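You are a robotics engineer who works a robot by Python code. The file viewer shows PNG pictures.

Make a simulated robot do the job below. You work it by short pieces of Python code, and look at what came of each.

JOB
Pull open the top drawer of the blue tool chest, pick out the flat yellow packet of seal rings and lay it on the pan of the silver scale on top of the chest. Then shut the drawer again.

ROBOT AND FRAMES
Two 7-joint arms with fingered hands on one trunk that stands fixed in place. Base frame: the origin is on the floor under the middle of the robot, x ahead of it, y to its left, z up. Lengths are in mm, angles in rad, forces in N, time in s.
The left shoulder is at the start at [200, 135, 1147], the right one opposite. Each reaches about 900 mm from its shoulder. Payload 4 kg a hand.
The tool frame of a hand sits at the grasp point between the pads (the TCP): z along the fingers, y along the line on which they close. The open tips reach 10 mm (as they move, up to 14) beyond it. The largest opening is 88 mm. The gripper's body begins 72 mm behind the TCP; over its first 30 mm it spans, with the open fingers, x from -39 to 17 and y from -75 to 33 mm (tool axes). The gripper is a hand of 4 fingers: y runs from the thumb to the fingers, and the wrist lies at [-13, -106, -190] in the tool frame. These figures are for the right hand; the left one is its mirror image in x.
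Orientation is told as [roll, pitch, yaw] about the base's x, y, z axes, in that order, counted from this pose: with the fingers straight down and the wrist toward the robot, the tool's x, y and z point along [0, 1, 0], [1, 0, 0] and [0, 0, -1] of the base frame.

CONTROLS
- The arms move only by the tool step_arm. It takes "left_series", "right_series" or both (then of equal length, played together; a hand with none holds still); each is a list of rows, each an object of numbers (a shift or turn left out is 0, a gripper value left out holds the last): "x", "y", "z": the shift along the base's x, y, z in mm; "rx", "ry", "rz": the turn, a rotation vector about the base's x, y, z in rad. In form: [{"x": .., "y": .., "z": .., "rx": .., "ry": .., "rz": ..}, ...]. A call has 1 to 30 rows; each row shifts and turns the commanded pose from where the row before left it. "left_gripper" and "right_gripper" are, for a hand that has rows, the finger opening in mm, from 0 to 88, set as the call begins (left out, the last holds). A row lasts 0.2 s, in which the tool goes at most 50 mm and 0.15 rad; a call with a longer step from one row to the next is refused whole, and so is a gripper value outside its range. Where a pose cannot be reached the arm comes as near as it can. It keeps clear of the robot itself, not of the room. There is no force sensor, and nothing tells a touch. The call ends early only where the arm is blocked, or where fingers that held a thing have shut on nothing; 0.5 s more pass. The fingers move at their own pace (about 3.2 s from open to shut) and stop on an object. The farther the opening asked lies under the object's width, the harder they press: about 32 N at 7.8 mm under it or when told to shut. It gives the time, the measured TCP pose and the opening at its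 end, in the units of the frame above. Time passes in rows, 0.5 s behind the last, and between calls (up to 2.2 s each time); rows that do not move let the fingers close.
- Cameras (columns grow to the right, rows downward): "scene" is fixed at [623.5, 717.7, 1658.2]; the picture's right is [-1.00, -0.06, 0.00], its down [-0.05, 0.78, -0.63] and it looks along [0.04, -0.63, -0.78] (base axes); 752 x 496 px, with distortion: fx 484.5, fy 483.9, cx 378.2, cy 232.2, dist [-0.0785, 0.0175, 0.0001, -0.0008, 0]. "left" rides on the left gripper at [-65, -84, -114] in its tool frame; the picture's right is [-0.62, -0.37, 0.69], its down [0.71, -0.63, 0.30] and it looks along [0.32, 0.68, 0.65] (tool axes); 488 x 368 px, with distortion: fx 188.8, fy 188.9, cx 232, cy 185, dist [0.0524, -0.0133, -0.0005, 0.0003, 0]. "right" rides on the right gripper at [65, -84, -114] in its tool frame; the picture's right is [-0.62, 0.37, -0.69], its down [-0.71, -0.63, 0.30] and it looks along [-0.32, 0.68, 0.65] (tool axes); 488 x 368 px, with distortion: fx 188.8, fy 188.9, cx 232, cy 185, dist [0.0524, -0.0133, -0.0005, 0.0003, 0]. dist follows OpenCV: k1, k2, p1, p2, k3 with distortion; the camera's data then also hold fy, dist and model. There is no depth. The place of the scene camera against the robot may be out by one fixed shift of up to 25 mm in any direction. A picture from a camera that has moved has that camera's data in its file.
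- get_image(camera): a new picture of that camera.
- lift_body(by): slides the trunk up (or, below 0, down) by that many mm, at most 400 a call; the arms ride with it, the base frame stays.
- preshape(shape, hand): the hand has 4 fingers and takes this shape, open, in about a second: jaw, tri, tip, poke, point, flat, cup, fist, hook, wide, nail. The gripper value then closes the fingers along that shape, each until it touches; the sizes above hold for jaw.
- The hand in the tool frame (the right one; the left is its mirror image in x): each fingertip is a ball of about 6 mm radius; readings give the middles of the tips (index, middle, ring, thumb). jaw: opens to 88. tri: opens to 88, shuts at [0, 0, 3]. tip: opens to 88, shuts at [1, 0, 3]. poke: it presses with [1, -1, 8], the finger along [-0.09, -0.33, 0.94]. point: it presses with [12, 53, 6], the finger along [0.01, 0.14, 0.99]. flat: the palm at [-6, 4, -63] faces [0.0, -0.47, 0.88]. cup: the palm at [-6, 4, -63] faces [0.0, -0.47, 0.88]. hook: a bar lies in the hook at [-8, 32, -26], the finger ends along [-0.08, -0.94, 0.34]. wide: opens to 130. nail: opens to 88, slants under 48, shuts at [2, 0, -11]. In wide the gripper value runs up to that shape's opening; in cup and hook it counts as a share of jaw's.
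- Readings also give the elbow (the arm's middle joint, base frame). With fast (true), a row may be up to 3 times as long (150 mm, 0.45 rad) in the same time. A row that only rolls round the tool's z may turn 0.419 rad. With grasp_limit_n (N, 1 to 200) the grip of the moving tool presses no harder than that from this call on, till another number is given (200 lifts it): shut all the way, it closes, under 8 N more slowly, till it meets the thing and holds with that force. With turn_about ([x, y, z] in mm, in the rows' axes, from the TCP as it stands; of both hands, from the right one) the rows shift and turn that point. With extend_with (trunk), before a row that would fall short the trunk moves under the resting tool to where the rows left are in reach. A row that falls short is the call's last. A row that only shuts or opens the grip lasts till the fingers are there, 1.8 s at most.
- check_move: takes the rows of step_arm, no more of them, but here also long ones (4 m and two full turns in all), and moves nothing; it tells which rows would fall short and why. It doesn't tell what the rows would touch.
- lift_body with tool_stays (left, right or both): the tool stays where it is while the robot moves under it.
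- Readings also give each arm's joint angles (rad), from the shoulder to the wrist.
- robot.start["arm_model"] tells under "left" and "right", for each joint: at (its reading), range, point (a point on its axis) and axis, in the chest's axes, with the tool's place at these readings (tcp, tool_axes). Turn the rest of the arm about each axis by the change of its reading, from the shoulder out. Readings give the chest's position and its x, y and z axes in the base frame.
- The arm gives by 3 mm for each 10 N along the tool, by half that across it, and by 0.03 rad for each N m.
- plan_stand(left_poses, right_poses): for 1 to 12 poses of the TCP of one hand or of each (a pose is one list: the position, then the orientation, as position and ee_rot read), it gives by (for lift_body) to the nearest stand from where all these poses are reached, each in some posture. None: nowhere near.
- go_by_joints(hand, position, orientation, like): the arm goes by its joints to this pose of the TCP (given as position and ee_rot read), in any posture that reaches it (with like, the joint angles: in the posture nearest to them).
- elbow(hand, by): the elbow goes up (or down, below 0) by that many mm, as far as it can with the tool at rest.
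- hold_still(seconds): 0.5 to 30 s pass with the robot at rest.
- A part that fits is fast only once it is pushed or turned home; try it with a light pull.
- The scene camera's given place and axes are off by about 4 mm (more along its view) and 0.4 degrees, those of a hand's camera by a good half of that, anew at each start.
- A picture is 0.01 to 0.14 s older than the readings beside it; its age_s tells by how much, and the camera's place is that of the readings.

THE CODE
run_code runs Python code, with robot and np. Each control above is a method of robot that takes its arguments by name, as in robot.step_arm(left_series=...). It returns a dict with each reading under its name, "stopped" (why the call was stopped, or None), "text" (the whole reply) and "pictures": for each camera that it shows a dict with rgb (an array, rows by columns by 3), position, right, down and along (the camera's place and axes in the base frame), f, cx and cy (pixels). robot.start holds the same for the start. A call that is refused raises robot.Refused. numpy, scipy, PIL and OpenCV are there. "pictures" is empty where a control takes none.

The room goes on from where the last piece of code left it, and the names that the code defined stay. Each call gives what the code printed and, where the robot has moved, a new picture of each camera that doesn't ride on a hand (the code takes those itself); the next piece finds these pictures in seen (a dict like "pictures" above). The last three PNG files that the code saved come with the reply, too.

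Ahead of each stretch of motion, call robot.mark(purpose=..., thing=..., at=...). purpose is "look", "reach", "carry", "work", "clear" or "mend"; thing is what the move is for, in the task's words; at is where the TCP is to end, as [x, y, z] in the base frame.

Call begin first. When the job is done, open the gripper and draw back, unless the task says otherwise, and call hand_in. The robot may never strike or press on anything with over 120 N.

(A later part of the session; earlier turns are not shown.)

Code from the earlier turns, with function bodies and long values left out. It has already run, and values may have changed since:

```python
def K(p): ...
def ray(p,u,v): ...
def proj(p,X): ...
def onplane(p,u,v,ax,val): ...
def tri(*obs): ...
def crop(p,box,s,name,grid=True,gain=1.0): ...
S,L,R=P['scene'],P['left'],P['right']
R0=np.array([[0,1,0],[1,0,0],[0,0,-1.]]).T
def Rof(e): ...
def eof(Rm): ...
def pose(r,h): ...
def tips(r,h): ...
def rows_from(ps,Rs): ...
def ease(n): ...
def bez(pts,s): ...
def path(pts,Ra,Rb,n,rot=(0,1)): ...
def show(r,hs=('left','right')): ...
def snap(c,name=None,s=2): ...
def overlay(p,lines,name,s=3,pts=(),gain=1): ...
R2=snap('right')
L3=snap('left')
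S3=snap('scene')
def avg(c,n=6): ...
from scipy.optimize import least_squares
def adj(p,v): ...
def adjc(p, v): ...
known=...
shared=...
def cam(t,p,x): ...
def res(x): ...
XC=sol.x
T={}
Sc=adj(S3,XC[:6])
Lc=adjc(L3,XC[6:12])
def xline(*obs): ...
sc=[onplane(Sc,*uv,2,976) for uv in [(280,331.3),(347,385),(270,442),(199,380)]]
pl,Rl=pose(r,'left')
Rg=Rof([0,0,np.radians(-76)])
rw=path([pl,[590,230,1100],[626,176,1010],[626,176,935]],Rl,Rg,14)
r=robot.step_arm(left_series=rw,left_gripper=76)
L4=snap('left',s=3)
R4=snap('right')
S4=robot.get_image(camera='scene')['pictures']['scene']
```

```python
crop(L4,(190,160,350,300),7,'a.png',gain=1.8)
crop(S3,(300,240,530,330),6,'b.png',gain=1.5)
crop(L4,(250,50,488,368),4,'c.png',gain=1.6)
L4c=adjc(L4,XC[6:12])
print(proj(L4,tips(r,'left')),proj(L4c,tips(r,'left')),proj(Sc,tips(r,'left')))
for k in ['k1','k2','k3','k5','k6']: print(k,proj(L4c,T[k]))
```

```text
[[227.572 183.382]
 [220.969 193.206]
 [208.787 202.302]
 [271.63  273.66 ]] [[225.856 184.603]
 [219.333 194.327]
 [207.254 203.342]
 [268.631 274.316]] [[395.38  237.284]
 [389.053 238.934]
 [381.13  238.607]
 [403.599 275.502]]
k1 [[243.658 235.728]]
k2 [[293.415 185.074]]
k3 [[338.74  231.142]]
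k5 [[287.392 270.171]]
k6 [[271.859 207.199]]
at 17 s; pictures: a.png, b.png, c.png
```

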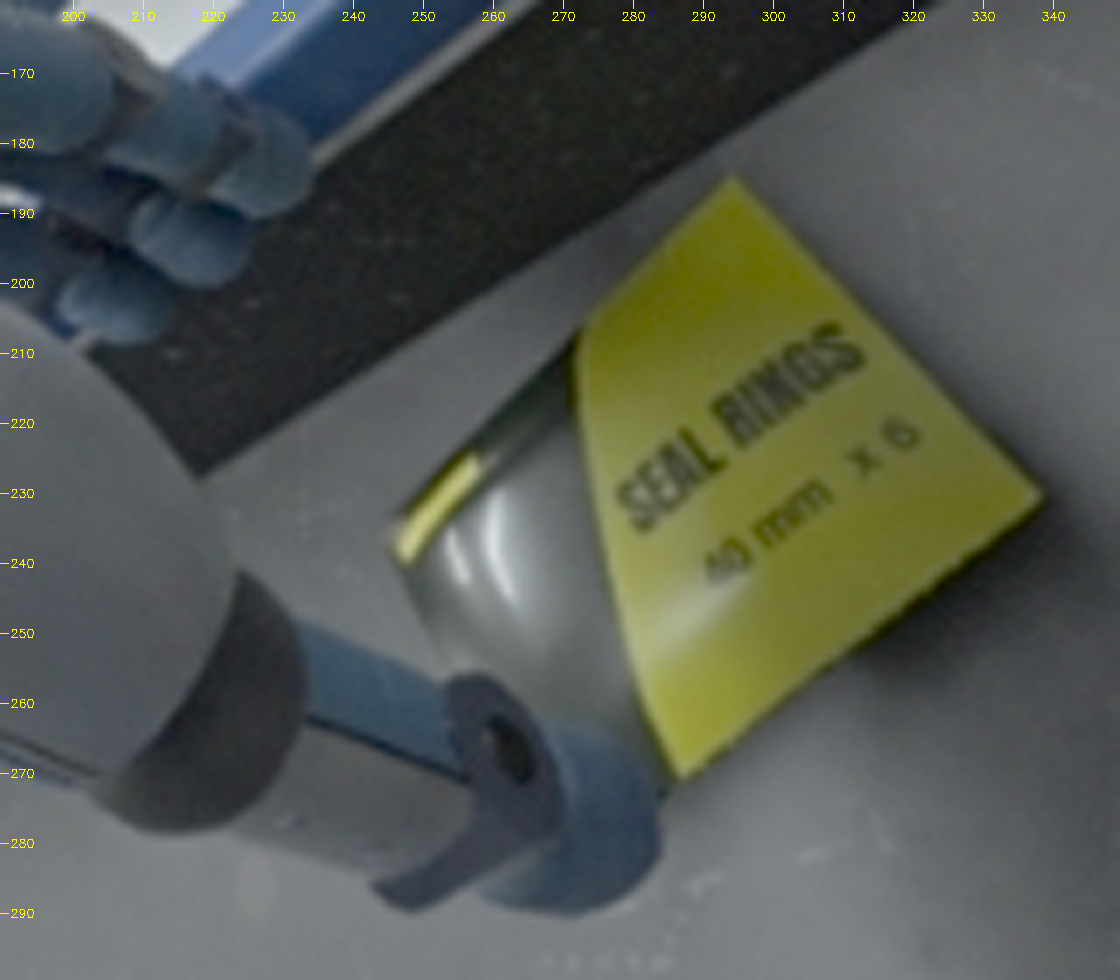

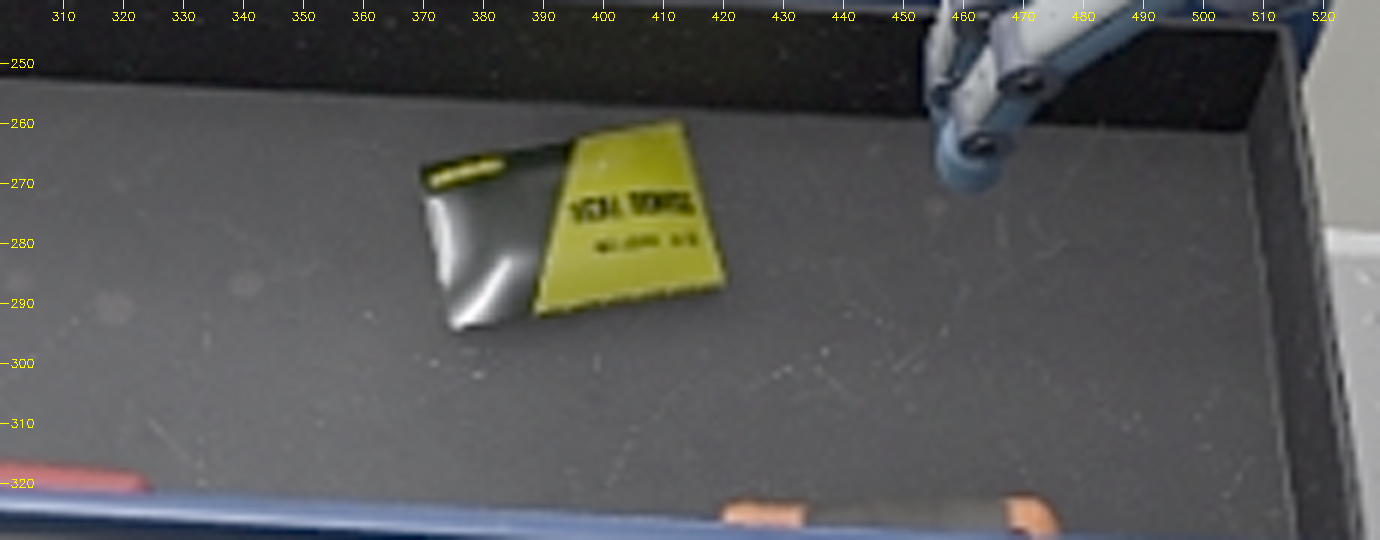

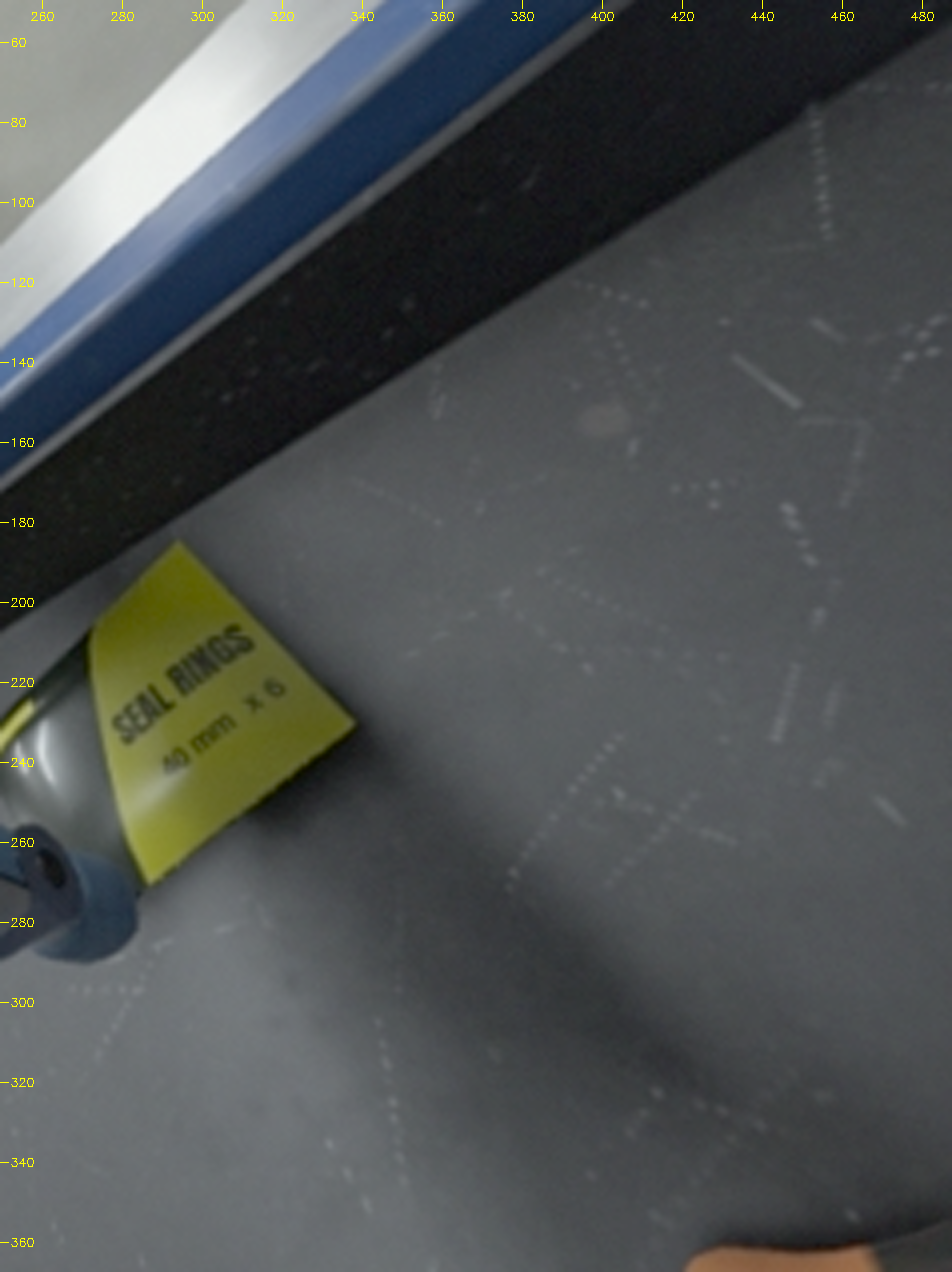

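```python
shared['k1'].append(('L',L4,244.8,235.8)); shared['k2'].append(('L',L4,294,184.7)); shared['k3'].append(('L',L4,338.8,230.3))
shared['k5'].append(('L',L4,286.5,271)); shared['k6'].append(('L',L4,273,206.3)); shared['txt2'].append(('L',L4,318.3,221.8))
shared['spot']=[('S',S3,455.4,273.8),('L',L4,400.5,154.3)]
shared['spot2']=[('S',S3,340.3,286.5),('L',L4,226,286)]
shared['spot3']=[('S',S3,437,298.2),('L',L4,404,248)]
known.append((tips(r,'left')[3],(403.5,276.3)))
sol=least_squares(res,XC,x_scale=[1,1,1,.001,.001,.001]*3); XC=sol.x; print(XC,sol.cost)
for k,ob in shared.items():
    T[k],e=tri(*[(cam(t,p,XC),u,v) for t,p,u,v in ob]); print(k,T[k],e)
for a,b in [('k1','k2'),('k2','k3'),('k3','k4'),('k4','k1')]:
    d=T[b]-T[a]; print(np.linalg.norm(d),np.degrees(np.arctan2(d[1],d[0])))
Sc=adj(S3,XC[:6]); Lc=adjc(L3,XC[6:12]); L4c=adjc(L4,XC[6:12])
print('centre',np.mean([T['k%d'%i] for i in (1,2,3,4)],0))
print('floor edge',xline((Sc,400,256.8),(Lc,400,125.2),(L4c,325,160),(L4c,220,226.5)))
print('wall top',xline((Sc,400,239.5),(Lc,410,114),(L4c,266,160)))
print('disp',tri((Sc,212.2,359.7),(Lc,221,150.3)),tri((Sc,227.3,360.5),(Lc,223.5,153.5)))
print('scale front edge',xline((Sc,280,331.3),(adjc(R2,XC[12:18]),50,221.5)))
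p,Rm=pose(r,'left')
for k in ['k1','k2','k3','k4']: print(k,(T[k]-p)@Rm)
R4c=adjc(R4,XC[12:18])
print(proj(R4c,tips(r,'left')))
for uv,xt in [((207,316),9),((186,311),23),((220,326),-6)]:
    o,d=ray(R4c,*uv); ol=(o-p)@Rm; dl=d@Rm; X=ol+dl*(xt-ol[0])/dl[0]; print('PIP',X,p+Rm@X)
```

```text
[ 4.395 -8.133  3.03   0.001 -0.001 -0.005  1.512 -0.115 -1.067  0.001
  0.002 -0.001 -0.199  0.232  0.086 -0.001 -0.    -0.001] 17.78237433357367
pfar [990.4 306.8 924.7] [1.0, 1.8, 1.3]
pnear [406.4 307.9 926.9] [0.5, 0.5]
k1 [679.5 155.  857.2] [0.4, 0.4, 0.7]
k2 [592.1 132.5 860.4] [0.2, 0.2, 0.2]
k3 [576.5 194.  853.8] [0.5, 0.2, 0.7]
k4 [664.7 216.  854.5] [0.8, 0.8]
k5 [638.5 209.9 856.5] [0.5, 0.8, 1.1]
k6 [627.4 140.9 857.9] [0.5, 0.5, 0.5]
txt [607.2 170.3 861.6] [0.4, 0.4]
txt2 [587.7 180.8 860.6] [0.3, 0.2, 0.3]
floorc [1000.5  119.2  846.8] [0.8, 0.8]
pfar2 [990.6  68.5 926.5] [0.3, 0.3]
cfar [1033.1  348.   962.7] [1.3, 1.3]
cnear [366.2 348.7 967.6] [0.0, 0.0]
spot [505.2 156.2 850.5] [0.5, 0.5]
spot2 [733.9 199.4 850.2] [0.1, 0.1]
spot3 [544.6 222.7 862.1] [0.4, 0.4]
90.30642280591118 -165.56341629445654
63.79004624547627 104.23336119772475
90.90506036519643 14.005669415592003
62.827780479657235 -76.36225243693868
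centre [628.2   174.375 856.475]
floor edge [120.058 850.221]
wall top [119.963 908.191]
disp (array([897.5, 421.6, 975. ]), [1.1, 1.1]) (array([874.4, 420.7, 975.7]), [0.1, 0.1])
scale front edge [367.059 976.611]
k1 [48.918 35.261 77.595]
k2 [-41.34   35.74   74.668]
k3 [-41.424 -27.733  81.014]
k4 [ 49.476 -27.517  80.043]
[[230.908 284.698]
 [221.641 276.733]
 [208.4   271.85 ]
 [195.029 288.894]]
PIP [  9.     50.105 -31.676] [644.629 131.358 966.649]
PIP [ 23.     34.842 -34.866] [654.482 149.594 969.736]
PIP [ -6.     49.812 -32.257] [630.013 127.981 967.273]
at 17 s; pictures: none, as the robot has not moved
```

```python
r=robot.step_arm(left_series=path([[0,0,0],[0,-0.8,-75.3]],Rg,Rg,7))
show(r,['left'])
L5=snap('left',s=2); crop(L5,(150,130,370,350),5,'a.png',gain=1.8)
p,Rm=pose(r,'left'); print(r['left_fingertips'])
for k in ['k1','k2','k3','k4']: print(k,(T[k]-p)@Rm)
```

```text
max step 14.2 0.0
t 19.1 stopped None chest [202.4, -0.5, 1146.3]
left [623.6, 175.4, 861.6] [-0.004, -0.005, -1.32] open 74.0 
  q [0.536, 0.906, 0.239, 1.948, 0.906, 0.595, -2.534] elbow [470.3, 286.5, 1340.2] 
  tips [[630.6, 131.5, 859.0], [642.5, 135.2, 857.8], [657.6, 138.4, 861.6], [612.2, 218.8, 859.6]]
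[[-4.1, 44.3, 2.8], [8.4, 43.6, 4.0], [23.7, 44.3, 0.1], [-0.3, -44.9, 1.8]]
k1 [49.106 33.612  4.372]
k2 [-41.155  33.734   1.533]
k3 [-40.979 -29.746   7.815]
k4 [ 49.918 -29.165   6.755]
at 19 s; pictures: scene, left.png, a.png
```

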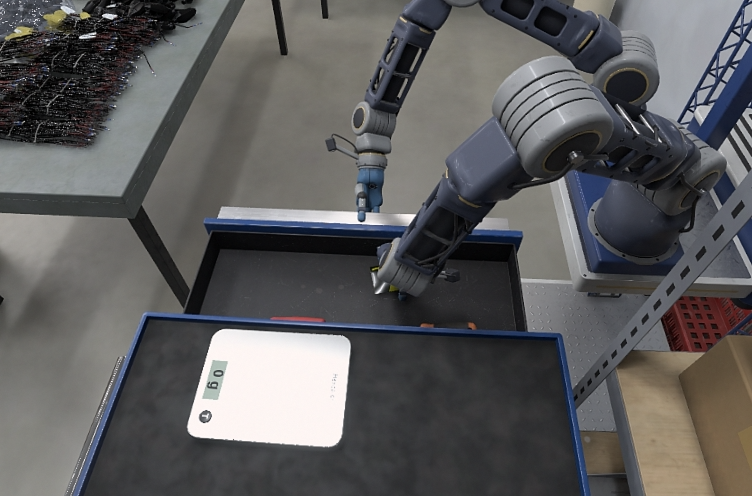

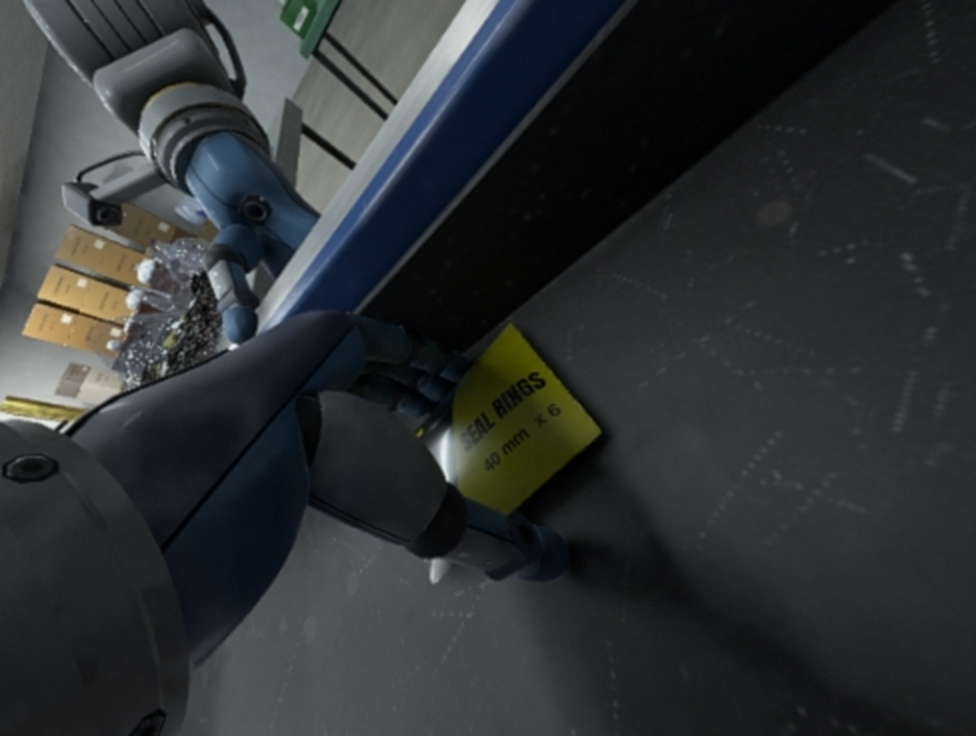

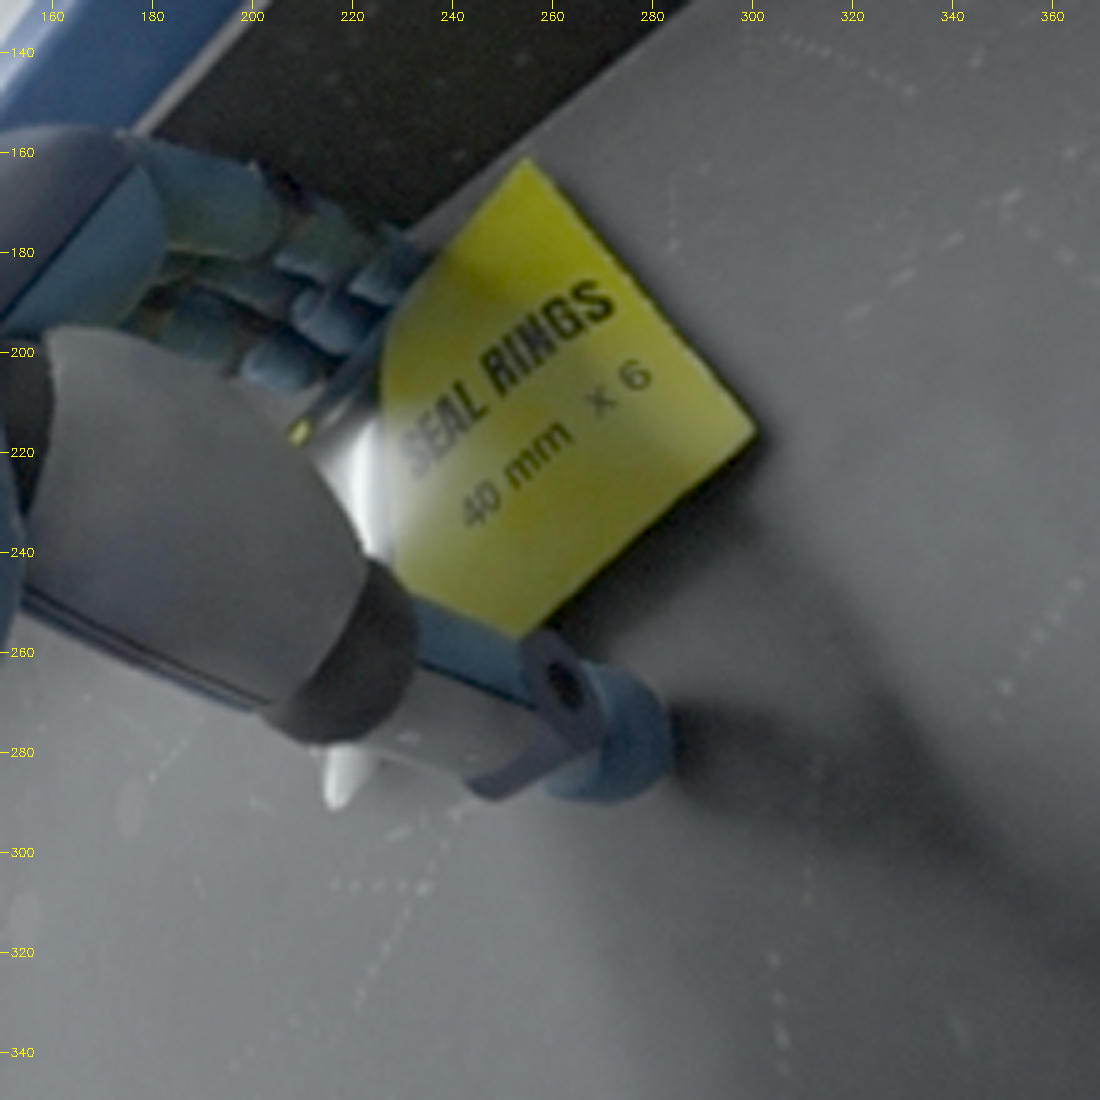

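```python
del shared['spot3']
shared['k2'].append(('L',L5,255,160.7)); shared['k3'].append(('L',L5,301.3,216)); shared['txt2'].append(('L',L5,276.8,204.8)); shared['k4'].append(('L',L5,215.5,292.5))
shared['spot'].append(('L',L5,386,106.3)); shared['spot2'].append(('L',L5,176,291))
sol=least_squares(res,XC,x_scale=[1,1,1,.001,.001,.001]*3); XC=sol.x; print(XC,sol.cost)
for k,ob in shared.items():
    T[k],e=tri(*[(cam(t,p,XC),u,v) for t,p,u,v in ob]); print(k,T[k],e)
print(r['text'])
```

```text
[ 3.932 -8.676  2.419  0.001 -0.002 -0.004  2.831  0.647 -0.871  0.003
 -0.001 -0.001 -0.219  0.285  0.125 -0.001 -0.    -0.001] 26.147530423491045
pfar [990.2 306.6 924.9] [1.1, 1.6, 1.1]
pnear [406.7 307.9 927.1] [0.5, 0.5]
k1 [679.5 155.1 856.9] [0.7, 0.6, 1.1]
k2 [592.  132.4 859.5] [0.7, 0.3, 0.4, 0.5]
k3 [576.4 194.4 854.9] [0.5, 0.4, 0.1, 0.9]
k4 [664.3 217.  857.2] [1.2, 1.0, 0.9]
k5 [638.4 210.1 856.4] [0.1, 0.6, 0.7]
k6 [627.3 141.2 857.7] [0.9, 0.6, 0.9]
txt [607.2 170.6 861.9] [0.5, 0.5]
txt2 [587.5 181.1 860.8] [0.6, 0.0, 0.7, 0.3]
floorc [1000.1  119.5  847.5] [0.7, 0.7]
pfar2 [990.3  68.6 926.8] [0.4, 0.4]
cfar [1032.6  348.   963.4] [1.2, 1.2]
cnear [366.5 348.6 967.5] [0.0, 0.0]
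spot [505.9 158.4 853.7] [0.5, 0.5, 0.1]
spot2 [733.8 199.2 849.4] [0.5, 0.5, 0.1]
time: 19.1
left_position: [623.6, 175.4, 861.6]
left_ee_rot: [-0.004, -0.005, -1.32]
left_opening: 74.0
left_shape: jaw
left_fingertips: [[-4.1, 44.3, 2.8], [8.4, 43.6, 4.0], [23.7, 44.3, 0.1], [-0.3, -44.9, 1.8]]
left_joint angles: [0.536, 0.906, 0.239, 1.948, 0.906, 0.595, -2.534]
left_elbow: [470.3, 286.5, 1340.2]
right_position: [700.2, 85.1, 918.4]
right_ee_rot: [-3.139, 1.547, 1.575]
right_opening: 3.2
right_shape: jaw
right_fingertips: [[5.2, 5.5, 3.3], [-8.3, -0.4, -0.5], [-23.6, 3.0, -0.3], [0.2, -13.0, 2.4]]
right_joint angles: [0.223, 1.079, 0.389, 1.709, 1.042, 0.721, 0.623]
right_elbow: [530.3, -194.4, 1285.1]
left joints allow a turn about the tool's z of: [2.618, -0.349]
trunk travel left (down, up): [-602.0, 168.0]
chest position: [202.4, -0.5, 1146.3]
chest axes: [[1.0, 0.0, -0.0018], [0.0, 1.0, -0.0002], [0.0018, 0.0002, 1.0]]
at 19 s; pictures: none, as the robot has not moved
```

```python
r=robot.step_arm(left_series=[{'z':-1.0}]+[{'z':0}]*5,left_gripper=0,grasp_limit_n=7)
show(r,['left']); print(r['left_fingertips'])
L6=robot.get_image(camera='left')['pictures']['left']; crop(L6,(150,130,370,350),5,'a.png',gain=1.8)
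```

```text
t 20.7 stopped None chest [202.3, -0.6, 1146.3]
left [624.1, 174.9, 861.5] [-0.004, -0.005, -1.322] open 59.4 
  q [0.534, 0.908, 0.239, 1.946, 0.906, 0.595, -2.532] elbow [471.8, 279.8, 1341.9] 
  tips [[628.0, 139.6, 858.2], [641.7, 141.8, 859.3], [654.9, 145.5, 862.0], [614.6, 210.2, 859.8]]
[[-4.9, 35.2, 3.5], [8.9, 36.4, 2.3], [22.6, 36.1, -0.4], [-0.5, -36.6, 1.5]]
at 21 s; pictures: scene, a.png
```

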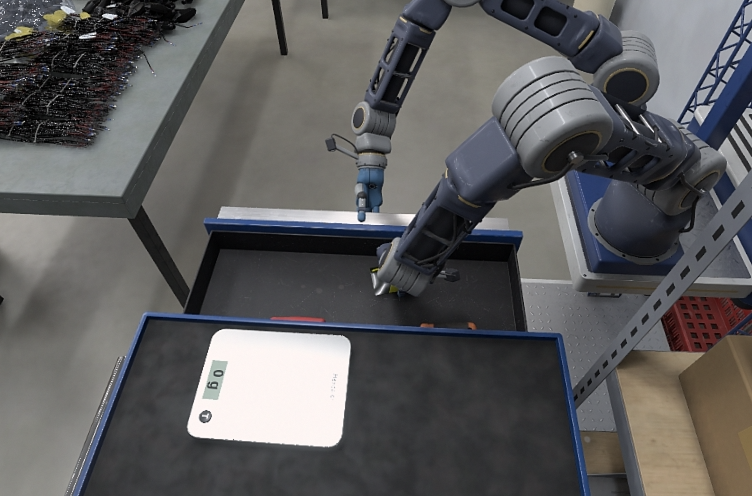

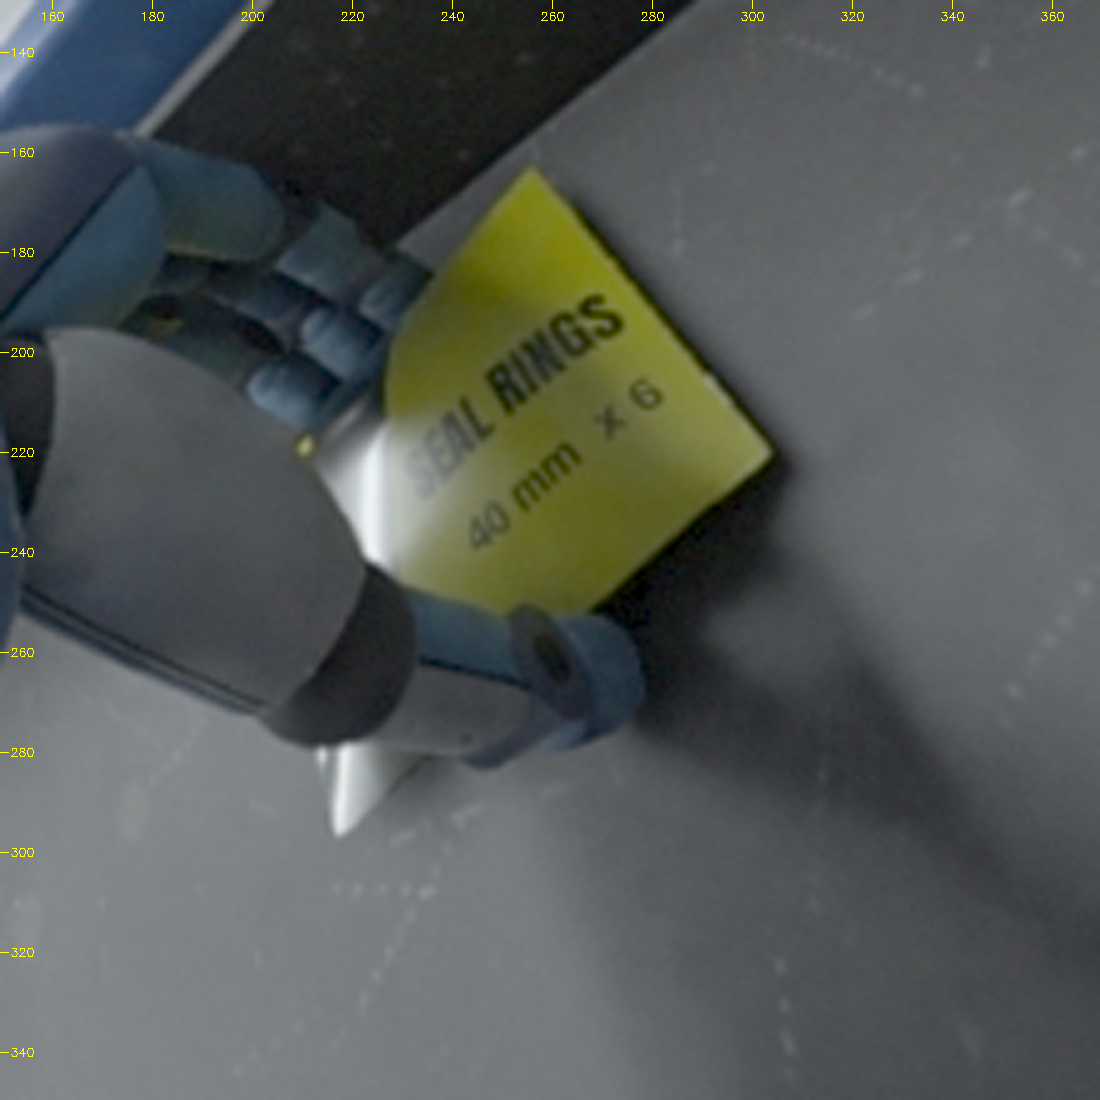

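```python
robot.mark(purpose='carry',thing='flat yellow packet of seal rings',at=[793,446,987])
r=robot.step_arm(left_series=[{'z':5},{'z':8},{'z':8,'y':1},{'z':10,'y':1},{'z':12,'y':1},{'z':10,'y':1}])
show(r,['left']); print(r['left_fingertips'])
L7=robot.get_image(camera='left')['pictures']['left']; crop(L7,(150,130,370,350),5,'a.png',gain=1.8)
```

```text
t 22.4 stopped None chest [202.5, -0.6, 1145.7]
left [624.2, 177.8, 912.5] [-0.003, -0.002, -1.323] open 59.4 
  q [0.501, 0.771, 0.192, 1.976, 0.874, 0.689, -2.445] elbow [445.1, 262.8, 1380.4] 
  tips [[628.1, 142.5, 909.1], [641.8, 144.7, 910.2], [655.0, 148.3, 912.9], [614.1, 213.3, 909.1]]
[[-4.9, 35.2, 3.5], [8.9, 36.4, 2.3], [22.6, 36.1, -0.4], [-1.1, -36.9, 3.3]]
at 22 s; pictures: scene, a.png
```

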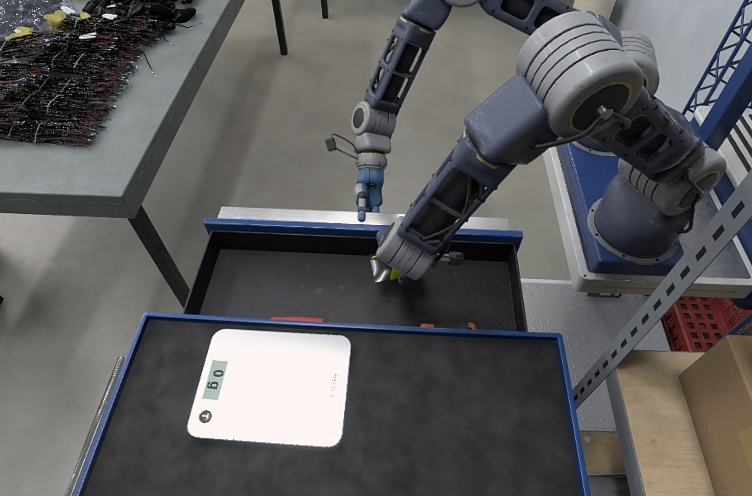

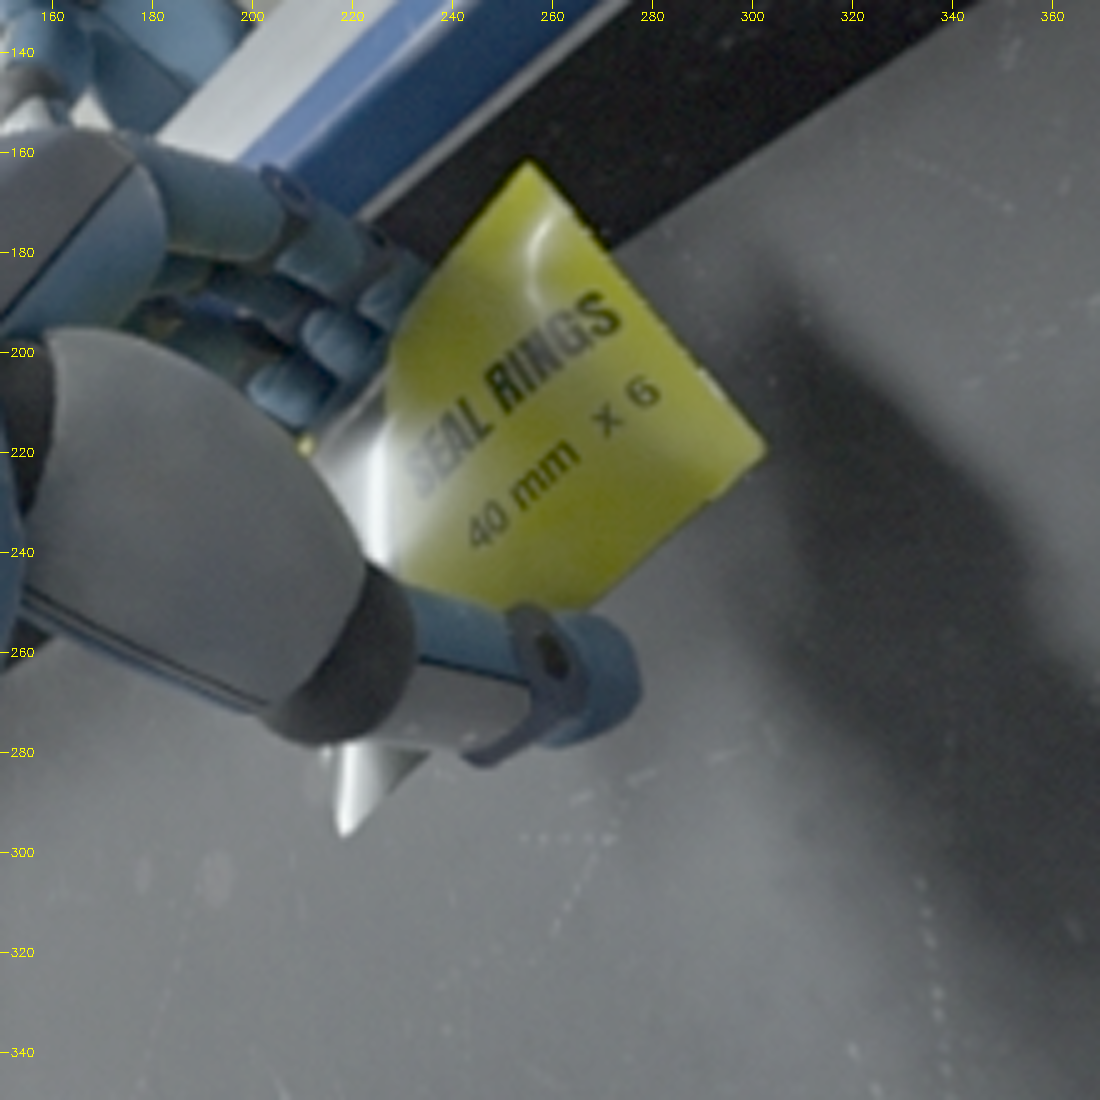

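```python
def zline(*obs):
    A=[];b=[]
    for p,u,v in obs:
        o,d=ray(p,u,v); n=np.array([d[1],-d[0]]); n/=np.linalg.norm(n); A.append(n); b.append(n@o[:2])
    return np.linalg.lstsq(np.array(A),np.array(b),rcond=None)[0]
post=zline((Sc,700,236),(Lc,463,350)); print('post edge',post)
pl,Rl=pose(r,'left')
rw=path([pl,[630,190,1070],[792,430,1080],[792,446,1005]],Rg,R0,20)
t=robot.check_move(left_series=rw+[{'z':-22}])['text']; print(t)
if t.startswith('every row') and post[0]<320 and post[1]>330:
    r=robot.step_arm(left_series=rw)
    show(r,['left'])
    L8=snap('left',s=3); R8=snap('right'); S8=snap('scene')
```

```text
post edge [296.512 372.852]
max step 30.6 0.088
every row is in reach
left fingertips at the last pose, as now bent (base frame): [[827.0, 442.0, 979.0], [828.0, 456.0, 979.0], [828.0, 470.0, 982.0], [755.0, 446.0, 979.0]]
t 26.9 stopped None chest [201.9, -0.8, 1146.7]
left [792.4, 447.3, 1003.0] [-0.002, 0.0, 0.002] open 59.4 
  q [0.478, 0.883, -0.197, 1.311, 0.969, 0.592, -1.288] elbow [465.5, 279.7, 1347.2] 
  tips [[827.6, 442.5, 999.5], [828.8, 456.3, 1000.7], [828.5, 470.0, 1003.4], [755.5, 446.1, 999.7]]
at 27 s; pictures: scene, left.png, right.png, scene.png
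```

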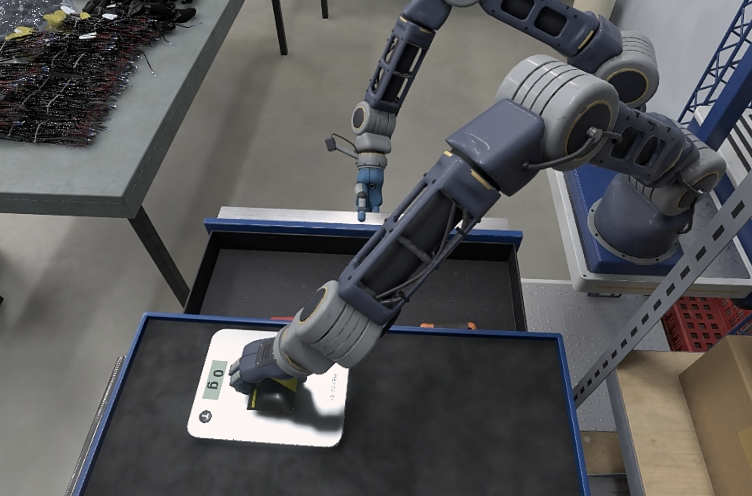

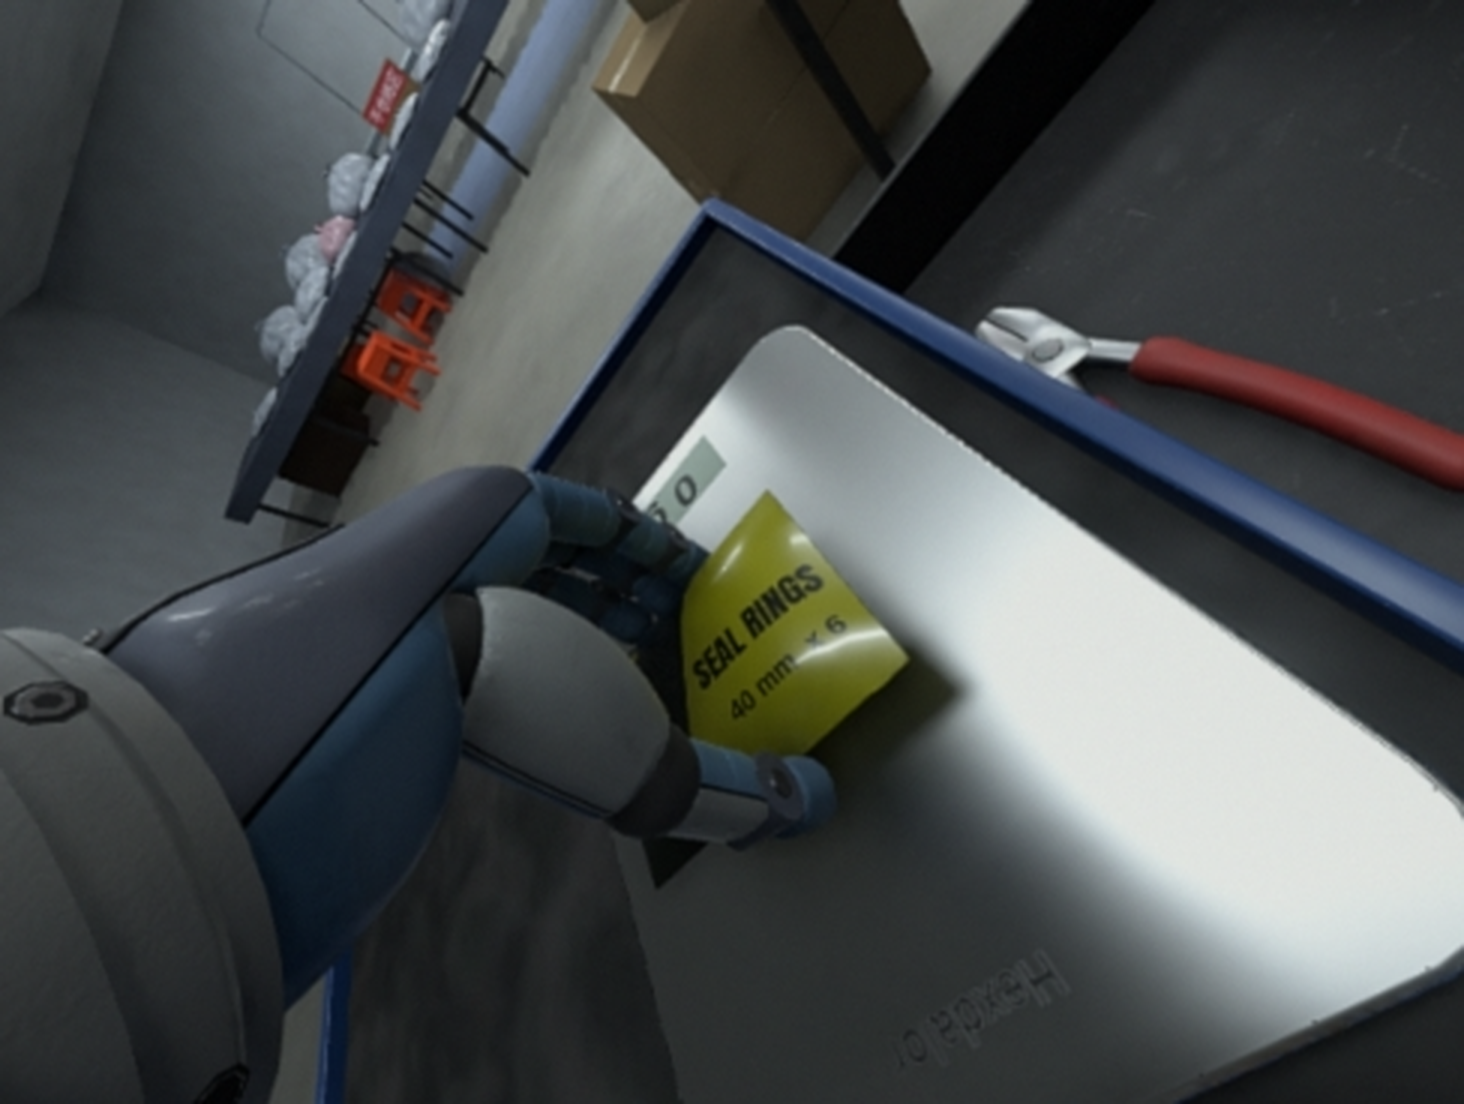

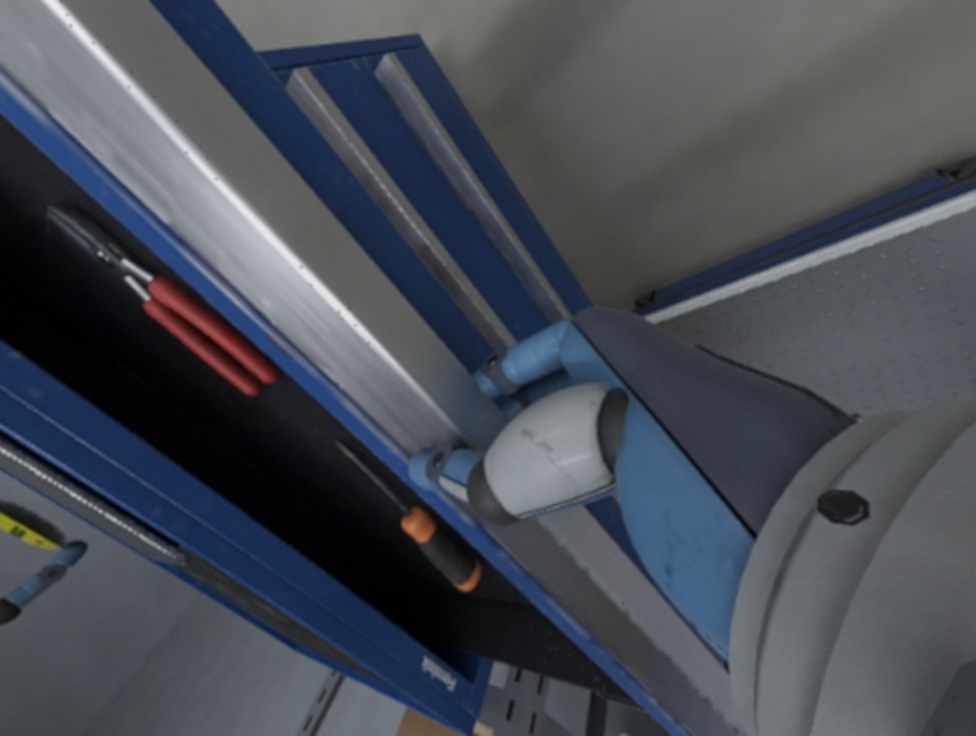

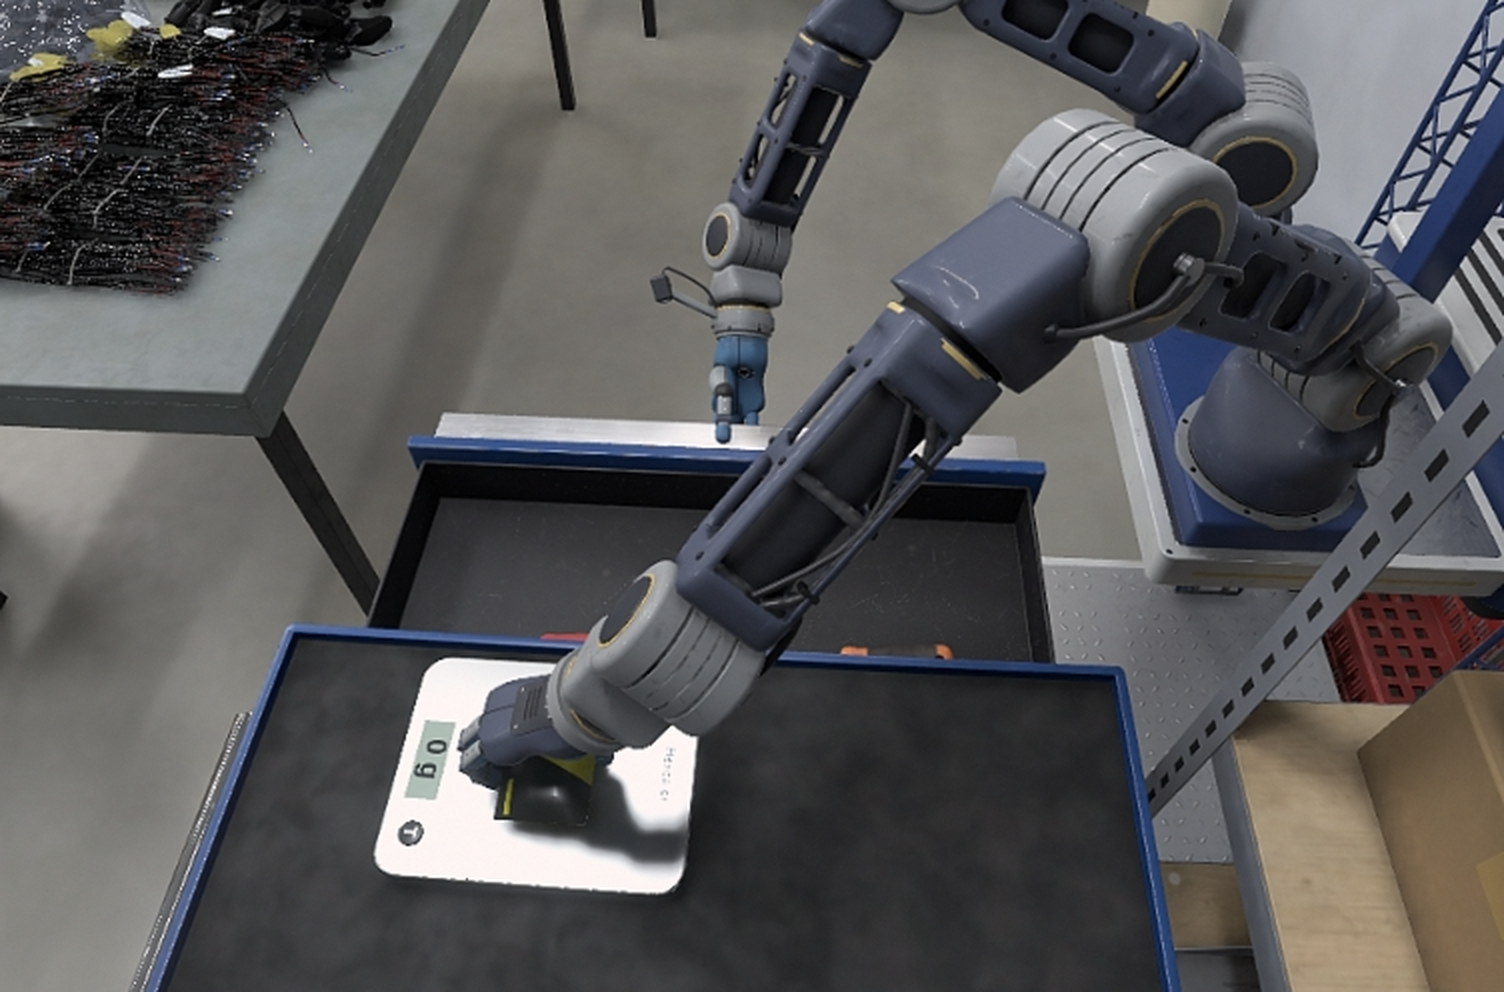

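```python
Sc=adj(S3,XC[:6]); L8c=adjc(L8,XC[6:12])
a=tri((Sc,212.2,359.7),(L8c,234.3,144.5)); b=tri((Sc,227.3,360.5),(L8c,241.8,153.8)); e=xline((Sc,280,331.3),(L8c,400,200.3)); print(a,b,e)
zp=np.mean([a[0][2],b[0][2],e[1]]); print(zp)
if 973<zp<980:
    dz=zp+10-r['left_position'][2]
    r=robot.step_arm(left_series=[{'z':dz*f} for f in (.35,.35,.2,.1)])
    show(r,['left'])
    L9=snap('left'); S9=robot.get_image(camera='scene')['pictures']['scene']; crop(S9,(180,320,360,455),5,'a.png')
```

```text
(array([898.4, 419.9, 975.1]), [0.6, 0.6]) (array([875. , 419.5, 975.4]), [0.7, 0.7]) [361.839 966.59 ]
972.3633219255938
at 27 s; pictures: none, as the robot has not moved
```

```python
print([onplane(Sc,*uv,2,975.5) for uv in [(228,328.6),(280,331.3),(338,334.7)]],[onplane(L8c,*uv,2,975.5) for uv in [(283,118.5),(400,200.3),(466,251.5)]])
dz=985.7-r['left_position'][2]
r=robot.step_arm(left_series=[{'z':dz*f} for f in (.35,.35,.2,.1)])
show(r,['left'])
L9=snap('left'); S9=robot.get_image(camera='scene')['pictures']['scene']; crop(S9,(180,320,360,455),5,'a.png')
R9=robot.get_image(camera='right')['pictures']['right']; crop(R9,(0,210,120,330),7,'b.png',gain=1.5)
```

```text
[array([886.483, 367.049, 975.5  ]), array([803.126, 366.296, 975.5  ]), array([711.612, 366.502, 975.5  ])] [array([861.207, 362.792, 975.5  ]), array([740.344, 362.944, 975.5  ]), array([708.447, 364.88 , 975.5  ])]
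t 27.8 stopped None chest [201.9, -0.9, 1146.8]
left [792.6, 447.7, 988.4] [-0.002, -0.001, 0.001] open 59.4 
  q [0.492, 0.908, -0.171, 1.314, 0.988, 0.562, -1.323] elbow [466.7, 285.4, 1339.0] 
  tips [[827.8, 442.8, 984.9], [829.0, 456.6, 986.1], [828.7, 470.3, 988.8], [755.7, 446.6, 985.1]]
at 28 s; pictures: scene, left.png, a.png, b.png
```

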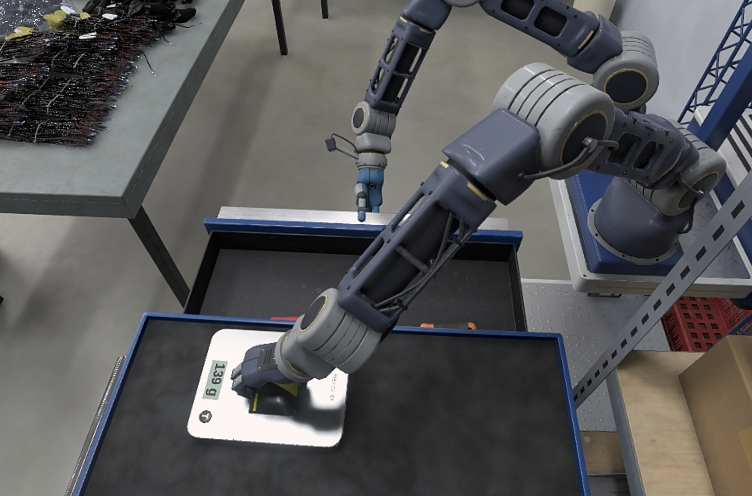

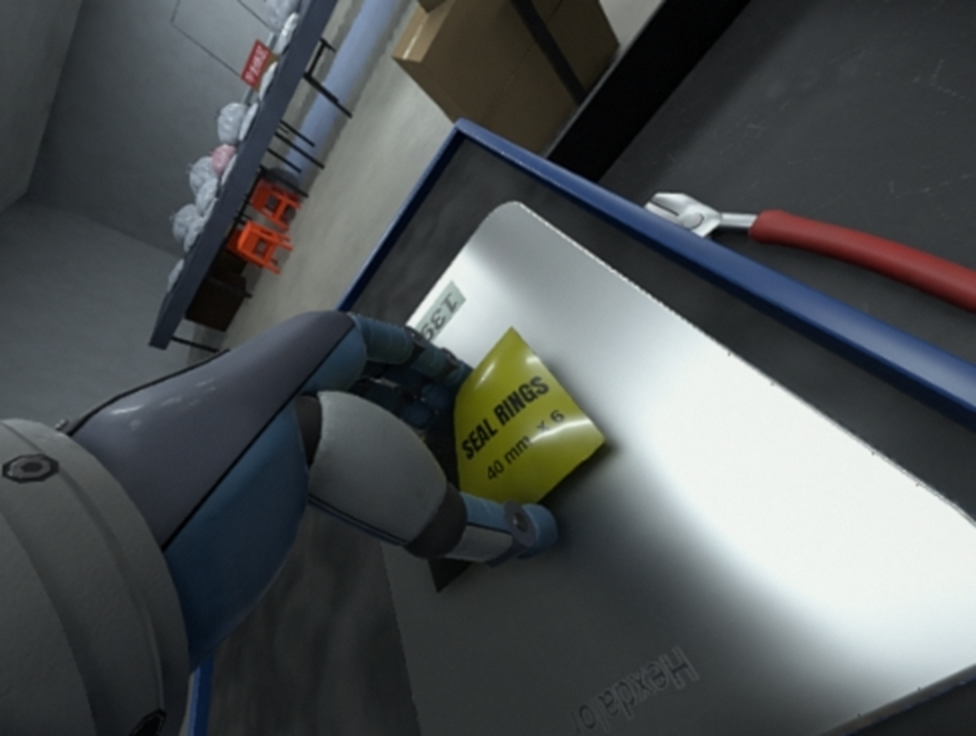

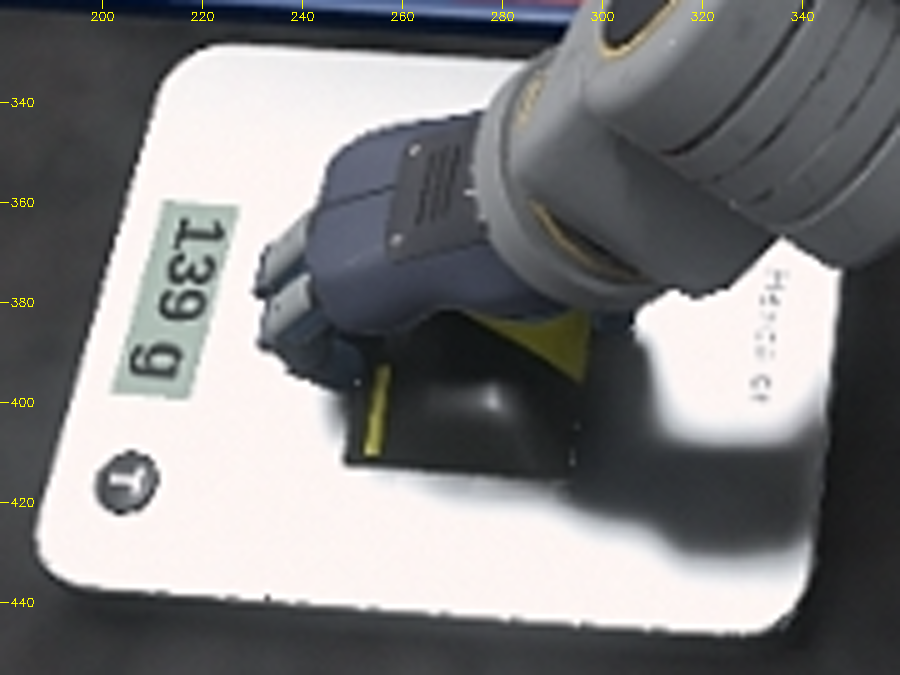

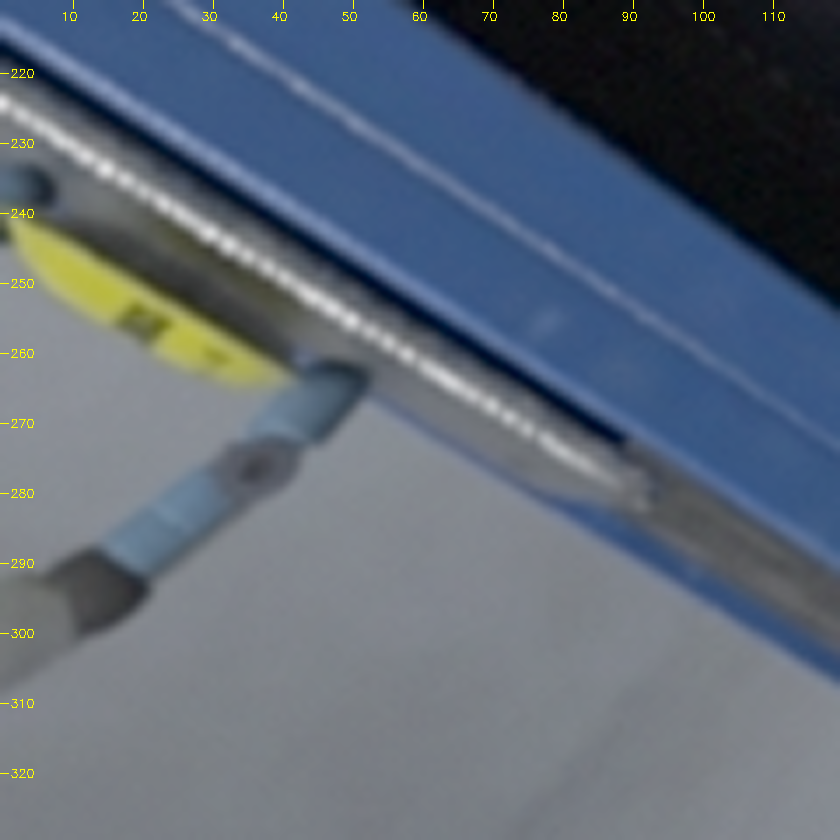

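```python
robot.mark(purpose='clear',thing='flat yellow packet of seal rings',at=[660,400,1130])
r=robot.step_arm(left_series=[{'z':0}],left_gripper=78)
print(r['left_opening'],r['time'])
if r['left_opening']>70:
    pl,Rl=pose(r,'left')
    r=robot.step_arm(left_series=path([pl,pl+[0,0,75],[760,440,1120],[660,400,1130]],R0,R0,10))
show(r)
L10=snap('left'); S10=snap('scene')
```

```text
78.6 29.1
max step 28.0 0.0
t 31.6 stopped None chest [202.4, -0.1, 1147.7]
left [659.0, 401.1, 1131.1] [-0.002, -0.001, 0.002] open 77.5 
  q [0.461, 0.374, -0.265, 1.808, 0.909, 0.634, -1.344] elbow [344.4, 215.6, 1469.4] 
  tips [[704.4, 395.9, 1129.0], [703.3, 411.3, 1127.4], [704.3, 424.3, 1131.0], [614.3, 401.3, 1128.9]]
right [701.1, 86.2, 918.9] [-3.139, 1.547, 1.577] open 2.7 
  q [0.223, 1.08, 0.389, 1.707, 1.042, 0.721, 0.623] elbow [527.2, -194.0, 1290.4] 
  tips [[705.6, 89.8, 912.5], [690.9, 84.5, 920.0], [678.4, 86.5, 915.1], [700.4, 87.4, 930.8]]
at 32 s; pictures: scene, left.png, scene.png
```

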